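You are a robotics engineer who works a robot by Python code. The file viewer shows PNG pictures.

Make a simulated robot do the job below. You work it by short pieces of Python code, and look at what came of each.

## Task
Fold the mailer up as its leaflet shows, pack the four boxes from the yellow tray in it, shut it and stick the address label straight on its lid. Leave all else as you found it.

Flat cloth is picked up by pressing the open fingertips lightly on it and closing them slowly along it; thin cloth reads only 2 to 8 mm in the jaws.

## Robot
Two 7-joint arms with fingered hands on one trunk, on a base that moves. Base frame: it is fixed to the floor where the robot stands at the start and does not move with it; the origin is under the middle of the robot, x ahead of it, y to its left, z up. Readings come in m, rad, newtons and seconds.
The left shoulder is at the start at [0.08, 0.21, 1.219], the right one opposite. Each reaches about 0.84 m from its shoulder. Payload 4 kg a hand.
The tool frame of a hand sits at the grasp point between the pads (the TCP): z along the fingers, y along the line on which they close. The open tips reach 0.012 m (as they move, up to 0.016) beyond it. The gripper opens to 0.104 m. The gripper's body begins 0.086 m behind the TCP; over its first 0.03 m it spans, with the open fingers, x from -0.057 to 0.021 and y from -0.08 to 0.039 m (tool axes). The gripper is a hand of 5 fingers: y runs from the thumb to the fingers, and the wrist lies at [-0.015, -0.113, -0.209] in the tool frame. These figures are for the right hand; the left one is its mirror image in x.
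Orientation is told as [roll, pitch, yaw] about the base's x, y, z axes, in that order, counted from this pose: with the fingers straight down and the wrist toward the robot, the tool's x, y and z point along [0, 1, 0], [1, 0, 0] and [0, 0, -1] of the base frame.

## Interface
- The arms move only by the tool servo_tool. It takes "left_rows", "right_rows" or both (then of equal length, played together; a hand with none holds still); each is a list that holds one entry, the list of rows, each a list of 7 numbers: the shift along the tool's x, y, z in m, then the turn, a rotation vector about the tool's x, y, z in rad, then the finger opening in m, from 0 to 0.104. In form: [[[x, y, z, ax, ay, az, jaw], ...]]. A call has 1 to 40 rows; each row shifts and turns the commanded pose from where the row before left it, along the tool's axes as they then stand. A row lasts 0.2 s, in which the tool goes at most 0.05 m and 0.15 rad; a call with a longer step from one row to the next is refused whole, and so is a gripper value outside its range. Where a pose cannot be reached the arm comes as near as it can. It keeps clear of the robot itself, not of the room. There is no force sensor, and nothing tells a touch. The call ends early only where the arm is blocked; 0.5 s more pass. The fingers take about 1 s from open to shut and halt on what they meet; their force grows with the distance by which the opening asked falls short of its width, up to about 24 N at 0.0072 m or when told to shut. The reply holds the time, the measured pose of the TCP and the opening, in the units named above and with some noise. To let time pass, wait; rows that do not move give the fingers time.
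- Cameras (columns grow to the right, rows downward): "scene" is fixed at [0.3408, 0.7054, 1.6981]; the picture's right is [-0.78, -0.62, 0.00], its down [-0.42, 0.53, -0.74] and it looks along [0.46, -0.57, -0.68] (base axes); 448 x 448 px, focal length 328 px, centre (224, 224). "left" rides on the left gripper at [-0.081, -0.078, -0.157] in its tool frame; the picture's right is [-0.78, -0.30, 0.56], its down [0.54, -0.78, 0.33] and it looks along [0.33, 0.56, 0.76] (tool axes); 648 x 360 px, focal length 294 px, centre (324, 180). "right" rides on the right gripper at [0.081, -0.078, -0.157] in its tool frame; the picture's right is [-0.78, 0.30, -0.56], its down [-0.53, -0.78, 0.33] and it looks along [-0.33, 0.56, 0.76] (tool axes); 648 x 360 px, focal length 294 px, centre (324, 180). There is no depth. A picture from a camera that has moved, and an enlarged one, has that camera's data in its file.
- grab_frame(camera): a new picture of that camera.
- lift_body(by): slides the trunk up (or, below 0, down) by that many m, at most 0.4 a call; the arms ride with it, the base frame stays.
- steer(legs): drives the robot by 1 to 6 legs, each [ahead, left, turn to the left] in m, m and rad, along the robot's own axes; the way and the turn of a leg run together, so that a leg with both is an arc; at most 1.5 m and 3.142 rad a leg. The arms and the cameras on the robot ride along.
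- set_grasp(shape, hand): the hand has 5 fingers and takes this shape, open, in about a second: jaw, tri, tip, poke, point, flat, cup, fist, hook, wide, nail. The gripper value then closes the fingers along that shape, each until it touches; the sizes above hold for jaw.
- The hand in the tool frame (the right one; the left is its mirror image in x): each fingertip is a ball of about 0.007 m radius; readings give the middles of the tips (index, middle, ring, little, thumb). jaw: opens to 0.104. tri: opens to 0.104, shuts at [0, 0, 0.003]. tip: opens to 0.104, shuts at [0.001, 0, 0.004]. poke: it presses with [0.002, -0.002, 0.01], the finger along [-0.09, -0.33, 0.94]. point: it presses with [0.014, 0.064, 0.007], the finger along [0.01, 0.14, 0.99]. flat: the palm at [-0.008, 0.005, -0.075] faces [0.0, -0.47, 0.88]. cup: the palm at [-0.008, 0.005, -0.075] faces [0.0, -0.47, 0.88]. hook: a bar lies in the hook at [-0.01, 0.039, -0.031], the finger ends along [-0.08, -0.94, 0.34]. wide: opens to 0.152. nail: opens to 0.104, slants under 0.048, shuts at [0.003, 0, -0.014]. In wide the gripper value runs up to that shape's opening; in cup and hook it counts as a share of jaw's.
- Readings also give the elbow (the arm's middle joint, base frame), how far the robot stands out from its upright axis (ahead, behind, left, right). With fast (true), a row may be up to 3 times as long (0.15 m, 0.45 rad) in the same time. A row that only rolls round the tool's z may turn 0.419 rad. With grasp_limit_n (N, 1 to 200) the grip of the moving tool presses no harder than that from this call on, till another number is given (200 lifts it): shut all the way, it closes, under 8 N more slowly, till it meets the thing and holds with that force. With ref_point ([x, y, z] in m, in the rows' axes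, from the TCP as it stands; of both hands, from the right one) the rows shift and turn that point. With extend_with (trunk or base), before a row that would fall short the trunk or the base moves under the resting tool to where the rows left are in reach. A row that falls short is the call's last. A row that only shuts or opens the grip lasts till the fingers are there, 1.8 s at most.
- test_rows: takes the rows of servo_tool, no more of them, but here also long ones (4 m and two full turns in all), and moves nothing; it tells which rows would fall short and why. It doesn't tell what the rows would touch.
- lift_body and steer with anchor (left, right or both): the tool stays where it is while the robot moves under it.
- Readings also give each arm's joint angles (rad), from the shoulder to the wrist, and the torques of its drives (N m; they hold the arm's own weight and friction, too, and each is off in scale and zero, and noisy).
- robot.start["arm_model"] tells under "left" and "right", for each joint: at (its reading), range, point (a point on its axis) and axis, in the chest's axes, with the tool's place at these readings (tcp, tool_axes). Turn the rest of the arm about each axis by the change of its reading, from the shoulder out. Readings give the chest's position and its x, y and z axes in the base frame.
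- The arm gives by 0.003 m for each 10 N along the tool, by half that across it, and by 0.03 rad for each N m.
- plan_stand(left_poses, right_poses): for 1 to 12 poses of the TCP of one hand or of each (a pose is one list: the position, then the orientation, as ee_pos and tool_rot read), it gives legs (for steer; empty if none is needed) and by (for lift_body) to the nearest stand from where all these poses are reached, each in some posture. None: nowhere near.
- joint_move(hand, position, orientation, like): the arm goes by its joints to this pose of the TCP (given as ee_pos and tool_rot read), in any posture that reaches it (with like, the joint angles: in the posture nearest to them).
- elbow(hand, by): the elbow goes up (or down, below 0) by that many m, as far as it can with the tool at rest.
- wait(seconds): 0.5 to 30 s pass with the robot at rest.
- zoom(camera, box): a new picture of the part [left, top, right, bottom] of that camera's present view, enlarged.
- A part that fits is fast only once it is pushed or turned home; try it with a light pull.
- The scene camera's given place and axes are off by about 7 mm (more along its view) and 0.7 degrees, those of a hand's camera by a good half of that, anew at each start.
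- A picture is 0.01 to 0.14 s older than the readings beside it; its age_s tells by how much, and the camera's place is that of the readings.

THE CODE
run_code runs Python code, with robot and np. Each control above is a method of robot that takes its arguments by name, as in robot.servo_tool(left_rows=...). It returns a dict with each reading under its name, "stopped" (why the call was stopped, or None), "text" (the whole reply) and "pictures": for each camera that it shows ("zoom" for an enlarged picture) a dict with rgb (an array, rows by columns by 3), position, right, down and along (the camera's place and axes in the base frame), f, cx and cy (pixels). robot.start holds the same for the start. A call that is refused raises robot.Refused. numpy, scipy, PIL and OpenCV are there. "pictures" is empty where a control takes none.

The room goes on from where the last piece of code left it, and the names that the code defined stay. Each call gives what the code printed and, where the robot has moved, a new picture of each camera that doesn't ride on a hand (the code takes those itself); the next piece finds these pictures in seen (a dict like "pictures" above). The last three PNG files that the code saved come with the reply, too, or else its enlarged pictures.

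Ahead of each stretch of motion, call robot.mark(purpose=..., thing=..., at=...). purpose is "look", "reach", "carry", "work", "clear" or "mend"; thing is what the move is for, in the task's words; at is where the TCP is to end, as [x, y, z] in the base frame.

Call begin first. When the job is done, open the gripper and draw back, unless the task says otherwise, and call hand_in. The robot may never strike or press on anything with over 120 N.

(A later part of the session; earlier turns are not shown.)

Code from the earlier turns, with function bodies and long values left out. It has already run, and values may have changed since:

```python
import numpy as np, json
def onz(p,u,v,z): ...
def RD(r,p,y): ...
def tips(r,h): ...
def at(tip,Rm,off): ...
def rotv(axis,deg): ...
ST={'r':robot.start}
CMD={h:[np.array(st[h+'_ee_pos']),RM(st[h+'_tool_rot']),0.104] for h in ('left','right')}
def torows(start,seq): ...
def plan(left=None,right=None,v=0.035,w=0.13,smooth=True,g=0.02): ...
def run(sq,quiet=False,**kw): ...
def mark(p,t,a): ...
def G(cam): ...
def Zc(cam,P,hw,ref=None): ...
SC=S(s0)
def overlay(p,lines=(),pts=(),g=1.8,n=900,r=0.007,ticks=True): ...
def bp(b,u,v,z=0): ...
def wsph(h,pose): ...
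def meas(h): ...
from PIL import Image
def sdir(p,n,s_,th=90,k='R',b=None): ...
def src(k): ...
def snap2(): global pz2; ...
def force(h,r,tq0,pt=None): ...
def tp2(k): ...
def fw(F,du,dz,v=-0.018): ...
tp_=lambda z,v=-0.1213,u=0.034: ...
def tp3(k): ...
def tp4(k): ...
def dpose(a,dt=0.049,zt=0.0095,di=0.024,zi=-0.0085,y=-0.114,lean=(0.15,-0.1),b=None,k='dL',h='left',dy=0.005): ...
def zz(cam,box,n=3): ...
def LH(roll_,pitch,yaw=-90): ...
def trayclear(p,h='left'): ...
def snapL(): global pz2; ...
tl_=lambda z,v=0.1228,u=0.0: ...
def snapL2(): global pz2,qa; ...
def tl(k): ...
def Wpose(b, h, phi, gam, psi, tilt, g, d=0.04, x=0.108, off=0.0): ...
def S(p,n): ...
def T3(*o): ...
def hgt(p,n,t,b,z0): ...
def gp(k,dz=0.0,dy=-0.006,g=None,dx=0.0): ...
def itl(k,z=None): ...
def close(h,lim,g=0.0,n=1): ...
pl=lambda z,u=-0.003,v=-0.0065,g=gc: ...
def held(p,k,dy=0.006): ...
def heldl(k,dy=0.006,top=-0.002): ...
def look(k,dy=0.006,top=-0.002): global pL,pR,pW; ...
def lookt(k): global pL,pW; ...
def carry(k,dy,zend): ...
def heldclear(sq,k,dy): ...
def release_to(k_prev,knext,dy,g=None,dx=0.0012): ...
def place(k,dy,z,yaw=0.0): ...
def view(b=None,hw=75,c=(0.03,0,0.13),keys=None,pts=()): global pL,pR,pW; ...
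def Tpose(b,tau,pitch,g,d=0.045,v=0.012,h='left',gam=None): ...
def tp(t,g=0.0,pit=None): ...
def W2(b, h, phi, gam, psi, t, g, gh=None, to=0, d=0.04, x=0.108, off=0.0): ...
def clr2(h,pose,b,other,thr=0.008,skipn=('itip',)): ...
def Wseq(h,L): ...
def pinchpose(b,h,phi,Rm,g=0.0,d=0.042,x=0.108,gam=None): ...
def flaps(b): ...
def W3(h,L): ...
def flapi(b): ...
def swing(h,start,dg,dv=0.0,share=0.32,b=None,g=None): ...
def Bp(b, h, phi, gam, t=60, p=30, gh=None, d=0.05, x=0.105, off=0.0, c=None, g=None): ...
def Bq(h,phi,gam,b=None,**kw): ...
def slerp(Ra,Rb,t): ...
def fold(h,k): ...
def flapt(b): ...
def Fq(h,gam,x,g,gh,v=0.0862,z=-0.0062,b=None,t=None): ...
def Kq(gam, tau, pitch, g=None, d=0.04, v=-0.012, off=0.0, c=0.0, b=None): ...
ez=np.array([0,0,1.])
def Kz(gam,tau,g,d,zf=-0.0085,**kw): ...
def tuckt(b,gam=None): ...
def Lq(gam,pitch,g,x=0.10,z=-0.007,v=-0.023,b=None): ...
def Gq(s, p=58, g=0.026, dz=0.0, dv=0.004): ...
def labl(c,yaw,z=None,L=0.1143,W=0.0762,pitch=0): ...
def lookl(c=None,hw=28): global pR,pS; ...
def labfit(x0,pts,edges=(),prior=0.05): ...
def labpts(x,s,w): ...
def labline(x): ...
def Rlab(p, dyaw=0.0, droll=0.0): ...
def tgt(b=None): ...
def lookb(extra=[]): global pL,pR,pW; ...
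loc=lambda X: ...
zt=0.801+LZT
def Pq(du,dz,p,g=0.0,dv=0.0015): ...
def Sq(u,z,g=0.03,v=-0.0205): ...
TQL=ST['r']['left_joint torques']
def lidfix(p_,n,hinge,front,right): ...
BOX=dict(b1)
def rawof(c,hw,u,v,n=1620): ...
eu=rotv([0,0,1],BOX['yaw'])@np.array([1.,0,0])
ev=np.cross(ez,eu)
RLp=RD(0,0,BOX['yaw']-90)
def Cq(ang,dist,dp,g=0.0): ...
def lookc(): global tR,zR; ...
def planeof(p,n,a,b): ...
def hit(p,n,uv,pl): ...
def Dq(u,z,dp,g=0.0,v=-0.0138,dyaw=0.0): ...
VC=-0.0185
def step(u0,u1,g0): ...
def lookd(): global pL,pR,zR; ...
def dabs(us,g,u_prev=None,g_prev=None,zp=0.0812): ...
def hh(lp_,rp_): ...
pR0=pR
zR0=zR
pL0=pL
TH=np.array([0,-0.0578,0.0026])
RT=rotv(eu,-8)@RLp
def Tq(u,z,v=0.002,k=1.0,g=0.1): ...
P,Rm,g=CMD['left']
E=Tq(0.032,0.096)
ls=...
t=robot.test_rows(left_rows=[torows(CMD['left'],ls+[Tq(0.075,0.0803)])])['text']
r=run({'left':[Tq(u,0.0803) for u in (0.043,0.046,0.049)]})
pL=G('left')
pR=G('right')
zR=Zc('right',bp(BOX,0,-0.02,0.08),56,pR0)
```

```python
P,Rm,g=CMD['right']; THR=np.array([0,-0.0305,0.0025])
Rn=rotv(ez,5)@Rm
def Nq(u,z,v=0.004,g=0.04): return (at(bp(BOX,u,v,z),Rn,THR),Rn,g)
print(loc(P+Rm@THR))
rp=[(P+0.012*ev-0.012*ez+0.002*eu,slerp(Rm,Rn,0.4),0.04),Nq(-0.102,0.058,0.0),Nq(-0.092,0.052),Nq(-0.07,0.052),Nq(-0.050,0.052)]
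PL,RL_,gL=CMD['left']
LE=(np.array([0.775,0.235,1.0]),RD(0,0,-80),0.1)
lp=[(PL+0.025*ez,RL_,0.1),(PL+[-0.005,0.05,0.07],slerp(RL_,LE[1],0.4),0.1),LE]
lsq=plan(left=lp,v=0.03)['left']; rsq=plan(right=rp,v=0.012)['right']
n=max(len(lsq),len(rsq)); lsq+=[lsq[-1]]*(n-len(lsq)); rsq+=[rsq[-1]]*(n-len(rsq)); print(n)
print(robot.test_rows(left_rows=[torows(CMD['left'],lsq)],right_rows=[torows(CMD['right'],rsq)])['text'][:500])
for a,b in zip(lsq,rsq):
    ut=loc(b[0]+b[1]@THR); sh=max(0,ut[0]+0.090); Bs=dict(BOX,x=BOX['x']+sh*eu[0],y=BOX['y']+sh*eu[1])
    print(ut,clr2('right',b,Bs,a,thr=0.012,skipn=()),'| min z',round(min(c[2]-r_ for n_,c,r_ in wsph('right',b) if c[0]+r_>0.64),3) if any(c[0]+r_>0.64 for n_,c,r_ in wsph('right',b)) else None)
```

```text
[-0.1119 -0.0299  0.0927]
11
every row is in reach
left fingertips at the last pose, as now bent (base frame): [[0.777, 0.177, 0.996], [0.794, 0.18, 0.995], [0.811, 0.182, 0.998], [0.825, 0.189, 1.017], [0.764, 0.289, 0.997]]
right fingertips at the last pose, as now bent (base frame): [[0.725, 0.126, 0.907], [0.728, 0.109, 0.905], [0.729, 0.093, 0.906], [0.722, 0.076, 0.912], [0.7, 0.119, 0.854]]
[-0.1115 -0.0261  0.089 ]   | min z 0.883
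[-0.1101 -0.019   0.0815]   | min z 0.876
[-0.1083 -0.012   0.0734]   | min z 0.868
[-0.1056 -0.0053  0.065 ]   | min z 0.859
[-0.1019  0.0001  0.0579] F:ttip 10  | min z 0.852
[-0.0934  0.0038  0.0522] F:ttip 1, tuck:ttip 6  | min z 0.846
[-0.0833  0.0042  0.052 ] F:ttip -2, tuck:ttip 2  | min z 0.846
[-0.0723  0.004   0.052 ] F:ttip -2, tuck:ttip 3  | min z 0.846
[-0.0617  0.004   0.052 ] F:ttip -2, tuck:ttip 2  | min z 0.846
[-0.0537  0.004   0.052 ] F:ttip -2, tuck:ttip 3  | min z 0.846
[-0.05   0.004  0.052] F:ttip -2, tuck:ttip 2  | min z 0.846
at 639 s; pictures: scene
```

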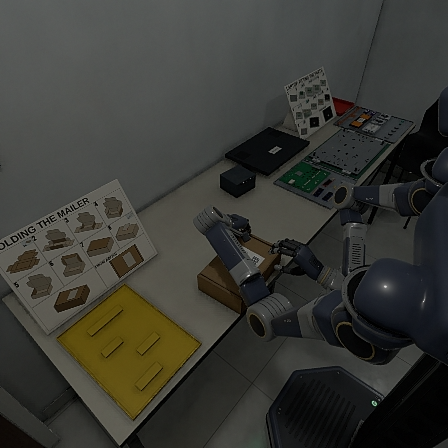

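```python
rp=[(P+0.012*ev-0.013*ez+0.002*eu,slerp(Rm,Rn,0.4),0.04),Nq(-0.103,0.054,0.0),Nq(-0.093,0.047),Nq(-0.07,0.047),Nq(-0.051,0.047)]
lsq=plan(left=lp,v=0.03)['left']; rsq=plan(right=rp,v=0.012)['right']
n=max(len(lsq),len(rsq)); lsq+=[lsq[-1]]*(n-len(lsq)); rsq+=[rsq[-1]]*(n-len(rsq))
t=robot.test_rows(left_rows=[torows(CMD['left'],lsq)],right_rows=[torows(CMD['right'],rsq)])['text']; assert 'every row is in reach' in t and 'short' not in t
mark('mend','mailer',rsq[-1][0])
r=run({'left':lsq,'right':rsq})
pL=G('left'); pW=Zc('scene',bp(BOX,0.03,0.0,0.05),55,SC)
Image.fromarray(overlay(pW,[],[],n=1300,g=2.0)).save('a.png'); Image.fromarray(overlay(pL,[],[],n=1620,g=1.3)).save('b.png')
```

```text
left P [0.7753 0.2343 0.9988] err mm [ 0.3 -0.7 -1.2] rot err deg [-0.2 -0.  -0.4] gap 0.0973 q [ 0.19  0.85 -0.23  1.43  0.9  -1.95 -0.94] tq [ 1.1 11.8  1.   4.6  0.5  0.5 -0.1]
right P [0.7085 0.1201 0.8781] err mm [-0.1  1.3  1.7] rot err deg [-0.1 -0.2 -0.2] gap 0.0384 q [ 0.54  0.72 -2.37  1.52  1.91  1.59 -0.96] tq [ 0.2  6.2  2.2  2.8 -0.7  0.9  0. ]
at 645 s; pictures: scene, a.png, b.png
```

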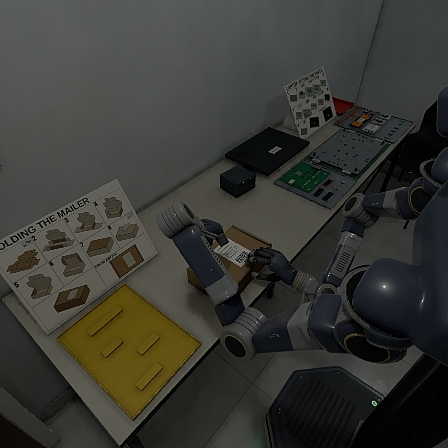

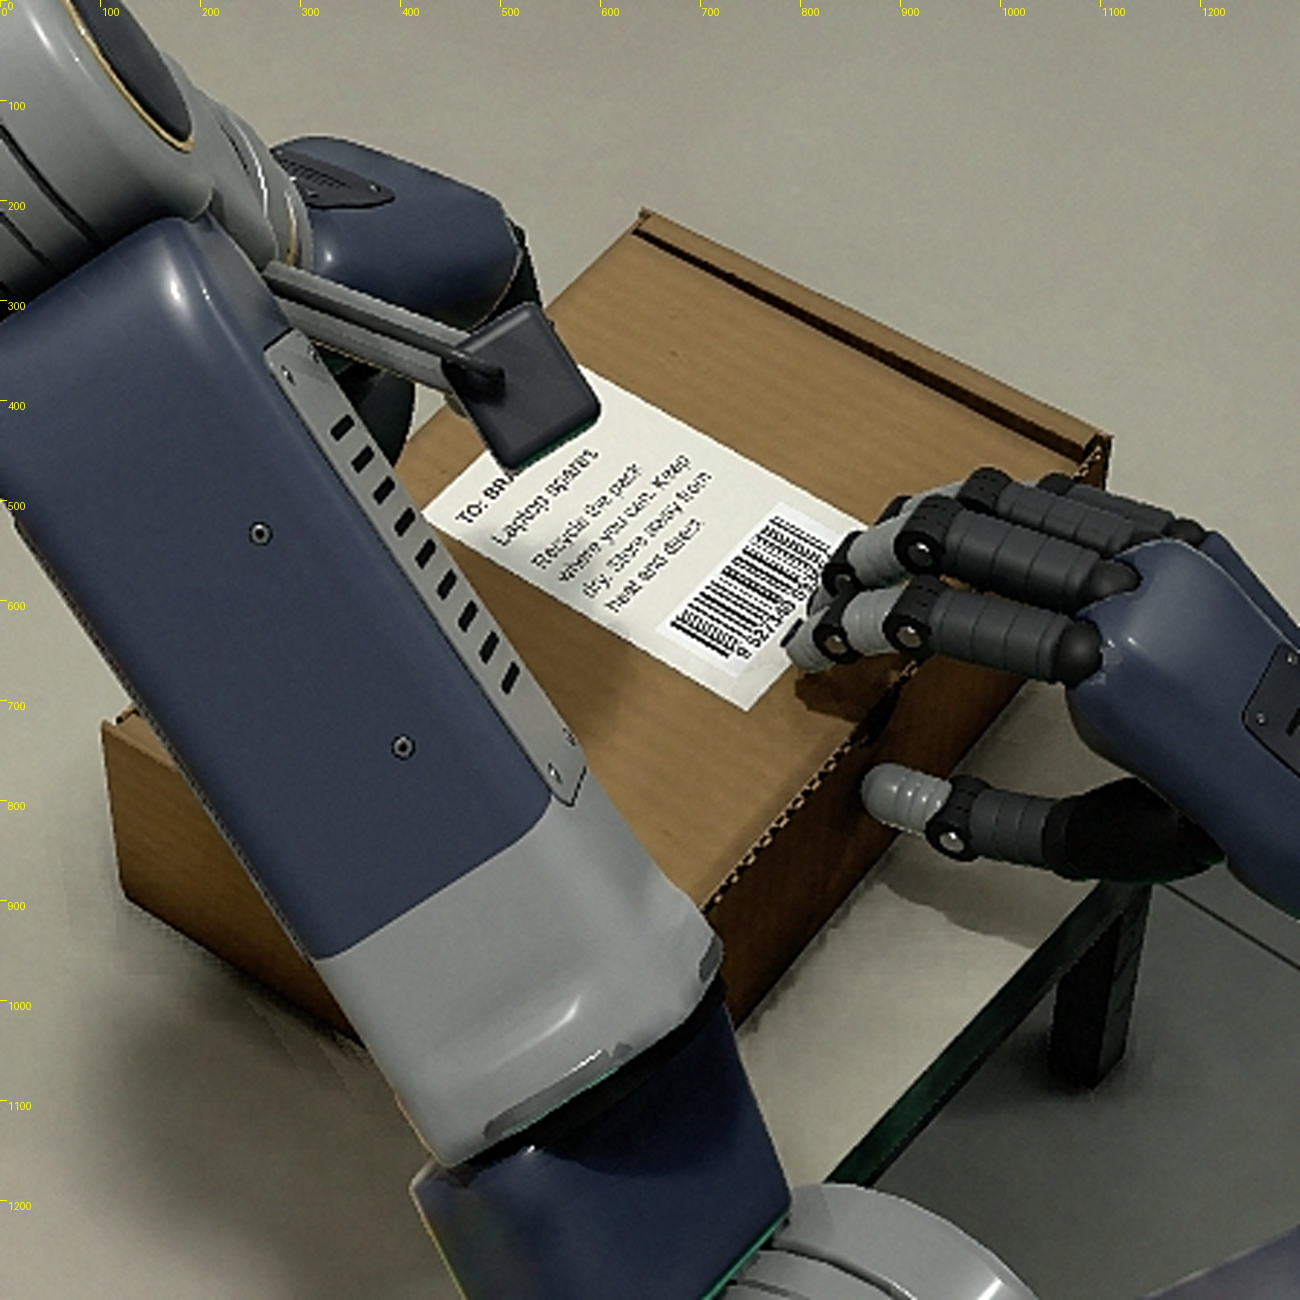

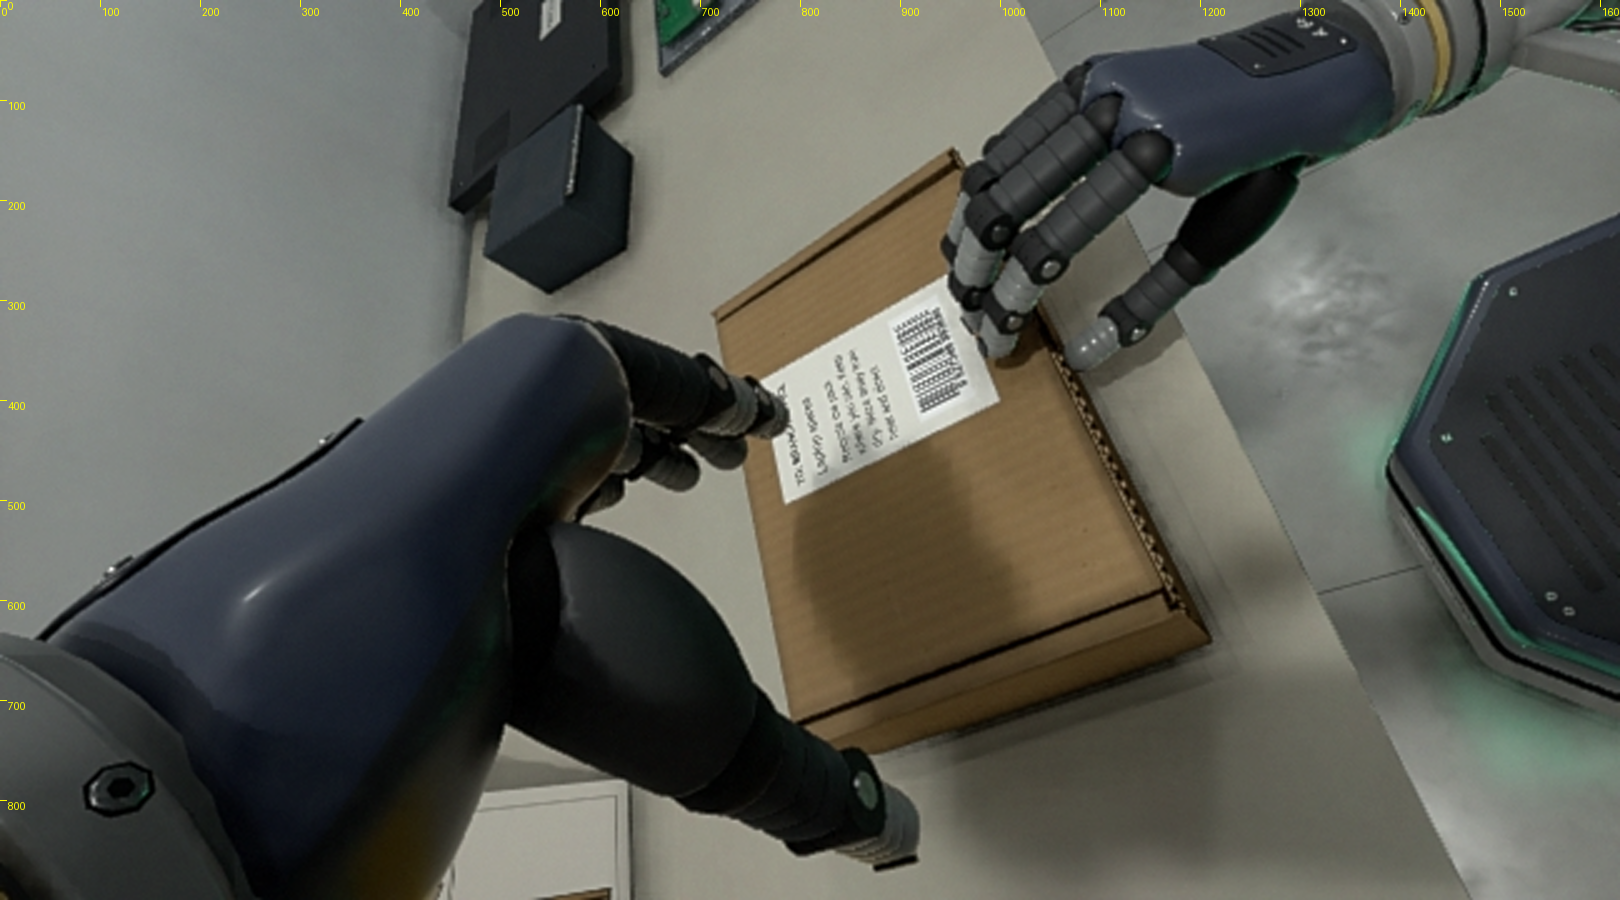

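```python
P,Rm,g=CMD['right']
rsq=[[P-0.008*eu+0.004*ez,Rm,0.045],[P-0.02*eu+0.018*ez,Rm,0.062],[P-0.03*eu+0.035*ez,Rm,0.08],[P-0.035*eu+0.047*ez,Rm,0.095]]
t=robot.test_rows(right_rows=[torows(CMD['right'],rsq)])['text']; print(t[:120]); assert 'every row is in reach' in t
mark('clear','mailer',rsq[-1][0]+[-0.18,0,0])
r=run({'right':rsq})
r=robot.steer(legs=[[-0.18,0,0]]); ST['r']=r; print(r['stopped'],r['left_ee_pos'],r['right_ee_pos'],r['left_finger_gap'],r['right_finger_gap'])
pL=G('left'); pR=G('right'); pW=Zc('scene',bp(BOX,0.04,0.0,0.05),55,SC)
Image.fromarray(overlay(pW,[],[],n=1400,g=2.0)).save('a.png')
zL=Zc('left',bp(BOX,0.04,0,0.06),130,pL); zR=Zc('right',bp(BOX,0.0,0,0.05),130,pR)
Image.fromarray(np.vstack([overlay(zL,[],[],n=1400,g=1.5),overlay(zR,[],[],n=1400,g=2.2)])).save('b.png')
```

```text
every row is in reach
right fingertips at the last pose, as now bent (base frame): [[0.688, 0.124, 0.947], [0.691, 0.107
right P [0.673  0.1162 0.9241] err mm [-0.6 -0.2  0.7] rot err deg [-0.1 -0.4  0. ] gap 0.0948 q [ 0.61  0.75 -2.44  1.75  1.89  1.67 -1.11] tq [ 0.3  5.4  1.8  3.4 -0.8  0.7  0. ]
None [0.593, 0.2344, 0.9984] [0.4931, 0.1151, 0.9236] 0.0973 0.0948
at 649 s; pictures: scene, a.png, b.png
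```

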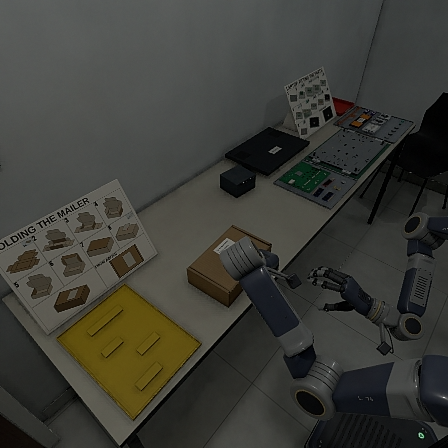

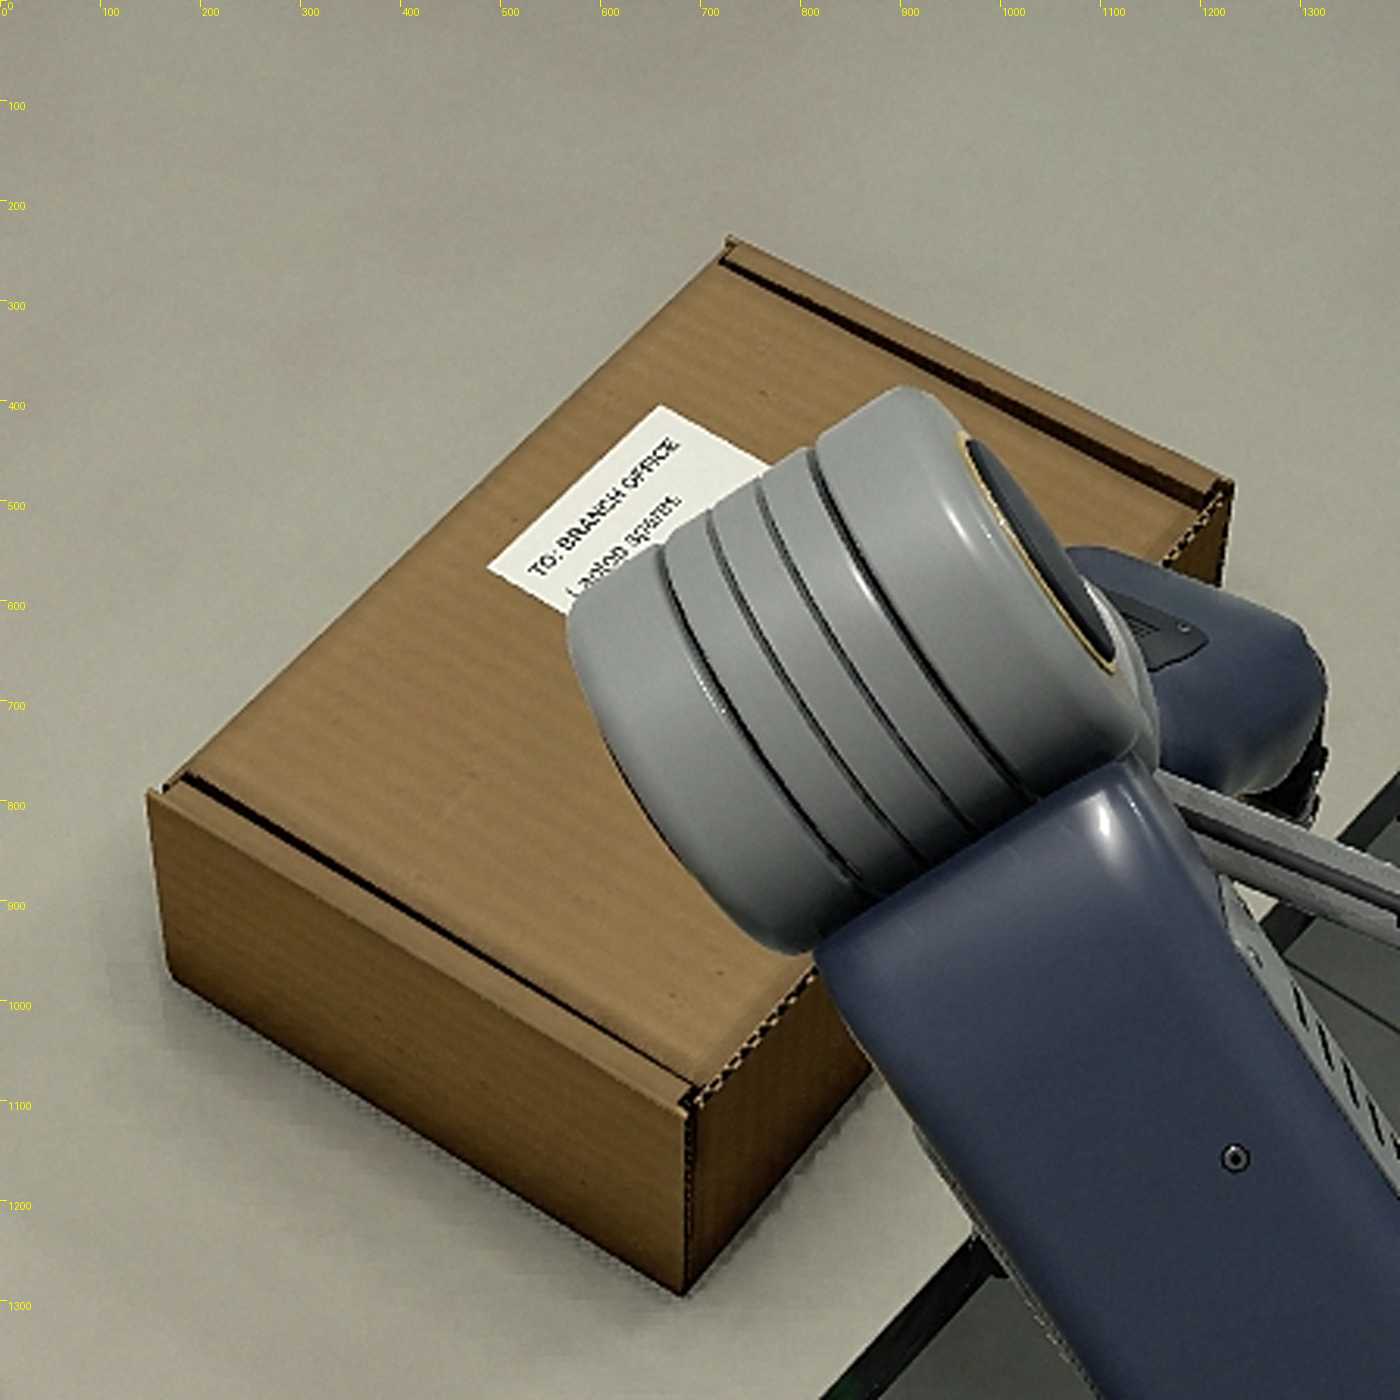

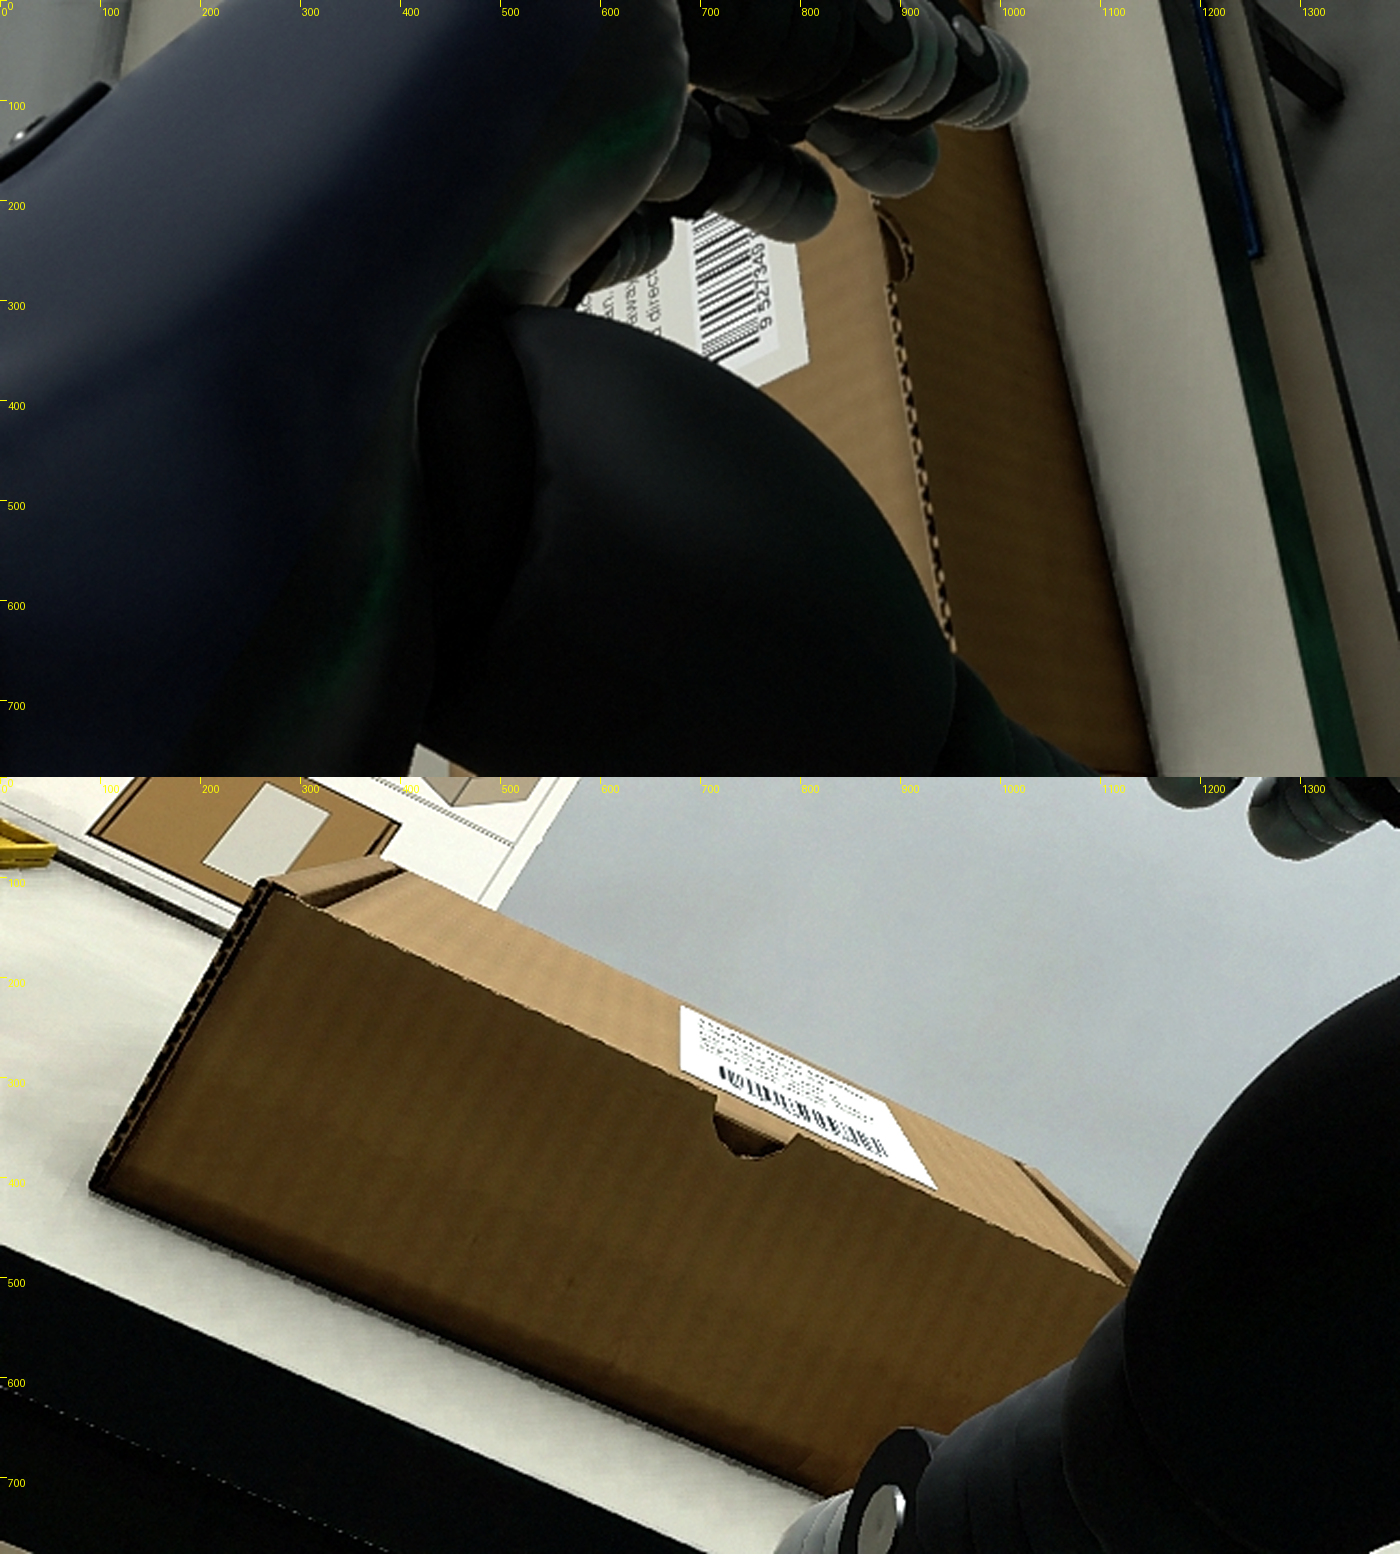

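```python
f=lambda u,v:onz(pW,u*S(pW,1400),v*S(pW,1400),zt)
a,b=f(487,567),f(661,405); c,d=f(183,772),f(722,250); e,g_=f(1213,483),f(700,1085)
ang=lambda p,q:np.degrees(np.arctan2((p-q)[0],-(q-p)[1]))
print('label far edge',ang(a,b),'lid hinge edge',ang(c,d),'width',np.linalg.norm(a-b))
w=(d-c)/np.linalg.norm(d-c); nrm=np.cross(ez,w); m=(a+b)/2-(c+d)/2; print('offset right',m@w,'from hinge edge',m@nrm)
s0=robot.start['pictures']['scene']['rgb']; s1=G('scene')['rgb']
up=lambda x:np.array(Image.fromarray(np.clip(x.astype(float)*1.7,0,255).astype('uint8')).resize((900,900),Image.LANCZOS))
Image.fromarray(np.hstack([up(s0),up(s1)])).save('a.png')
```

```text
label far edge -1.336297374909724 lid hinge edge -3.067047644482347 width 0.07629981291003392
offset right 0.01967928088450863 from hinge edge -0.02099092735442098
at 649 s; pictures: a.png
```

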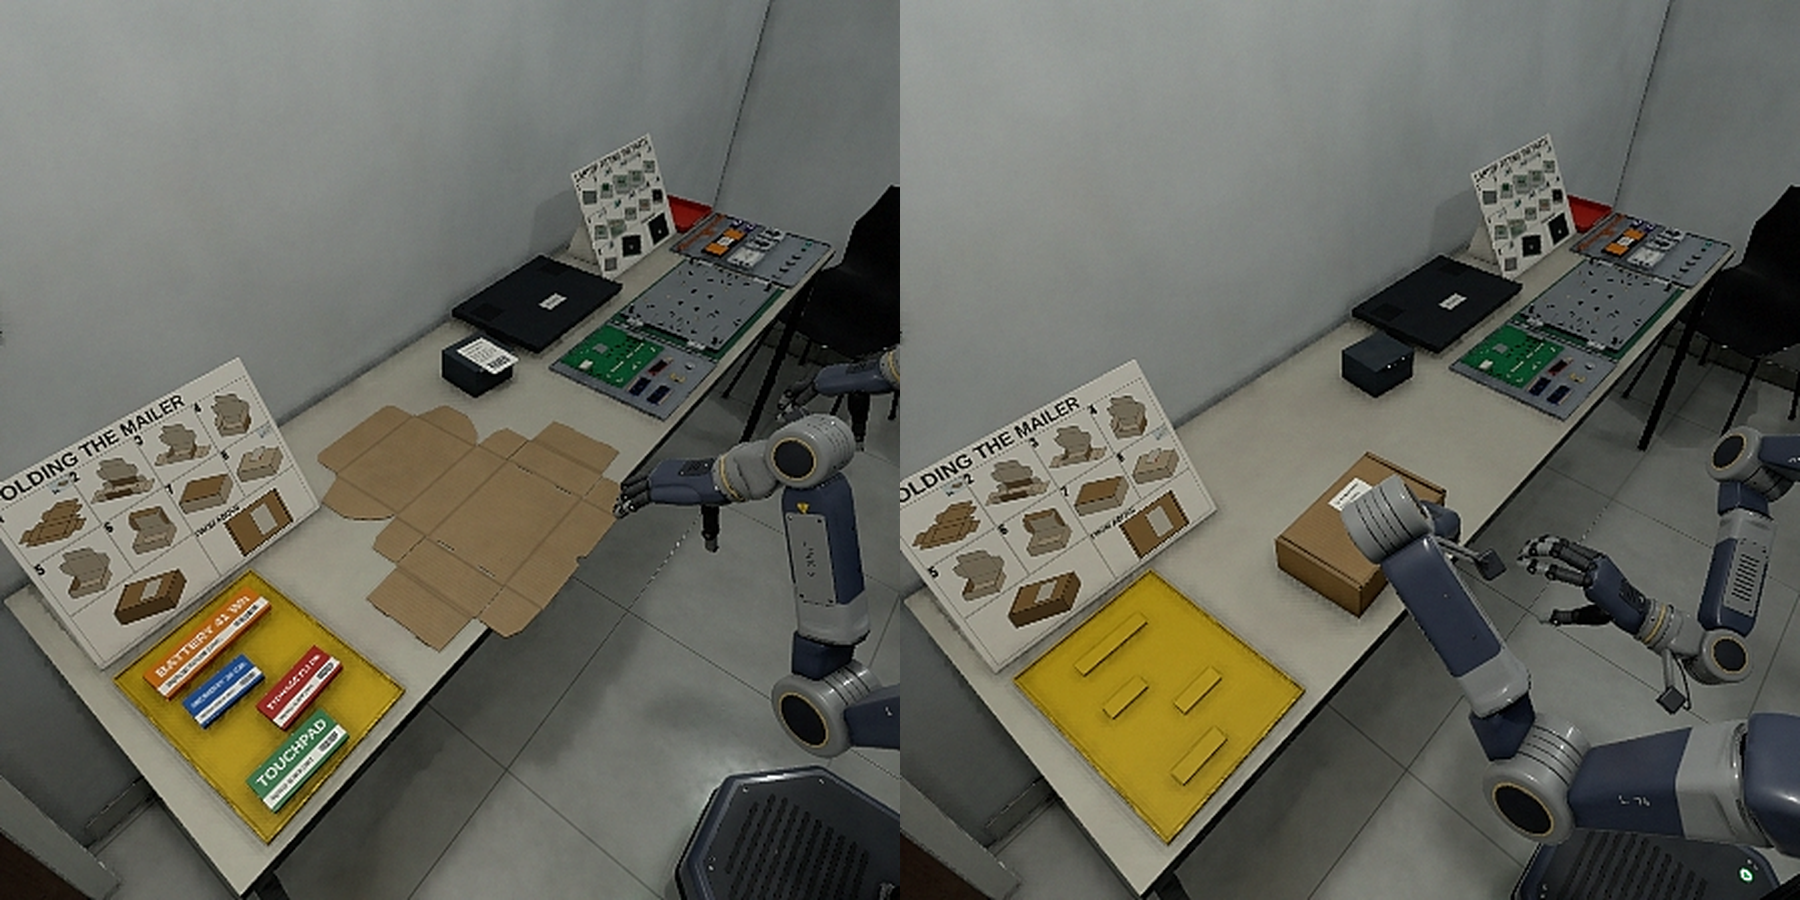

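Request:
hand_in()

```text
Handed in.
```

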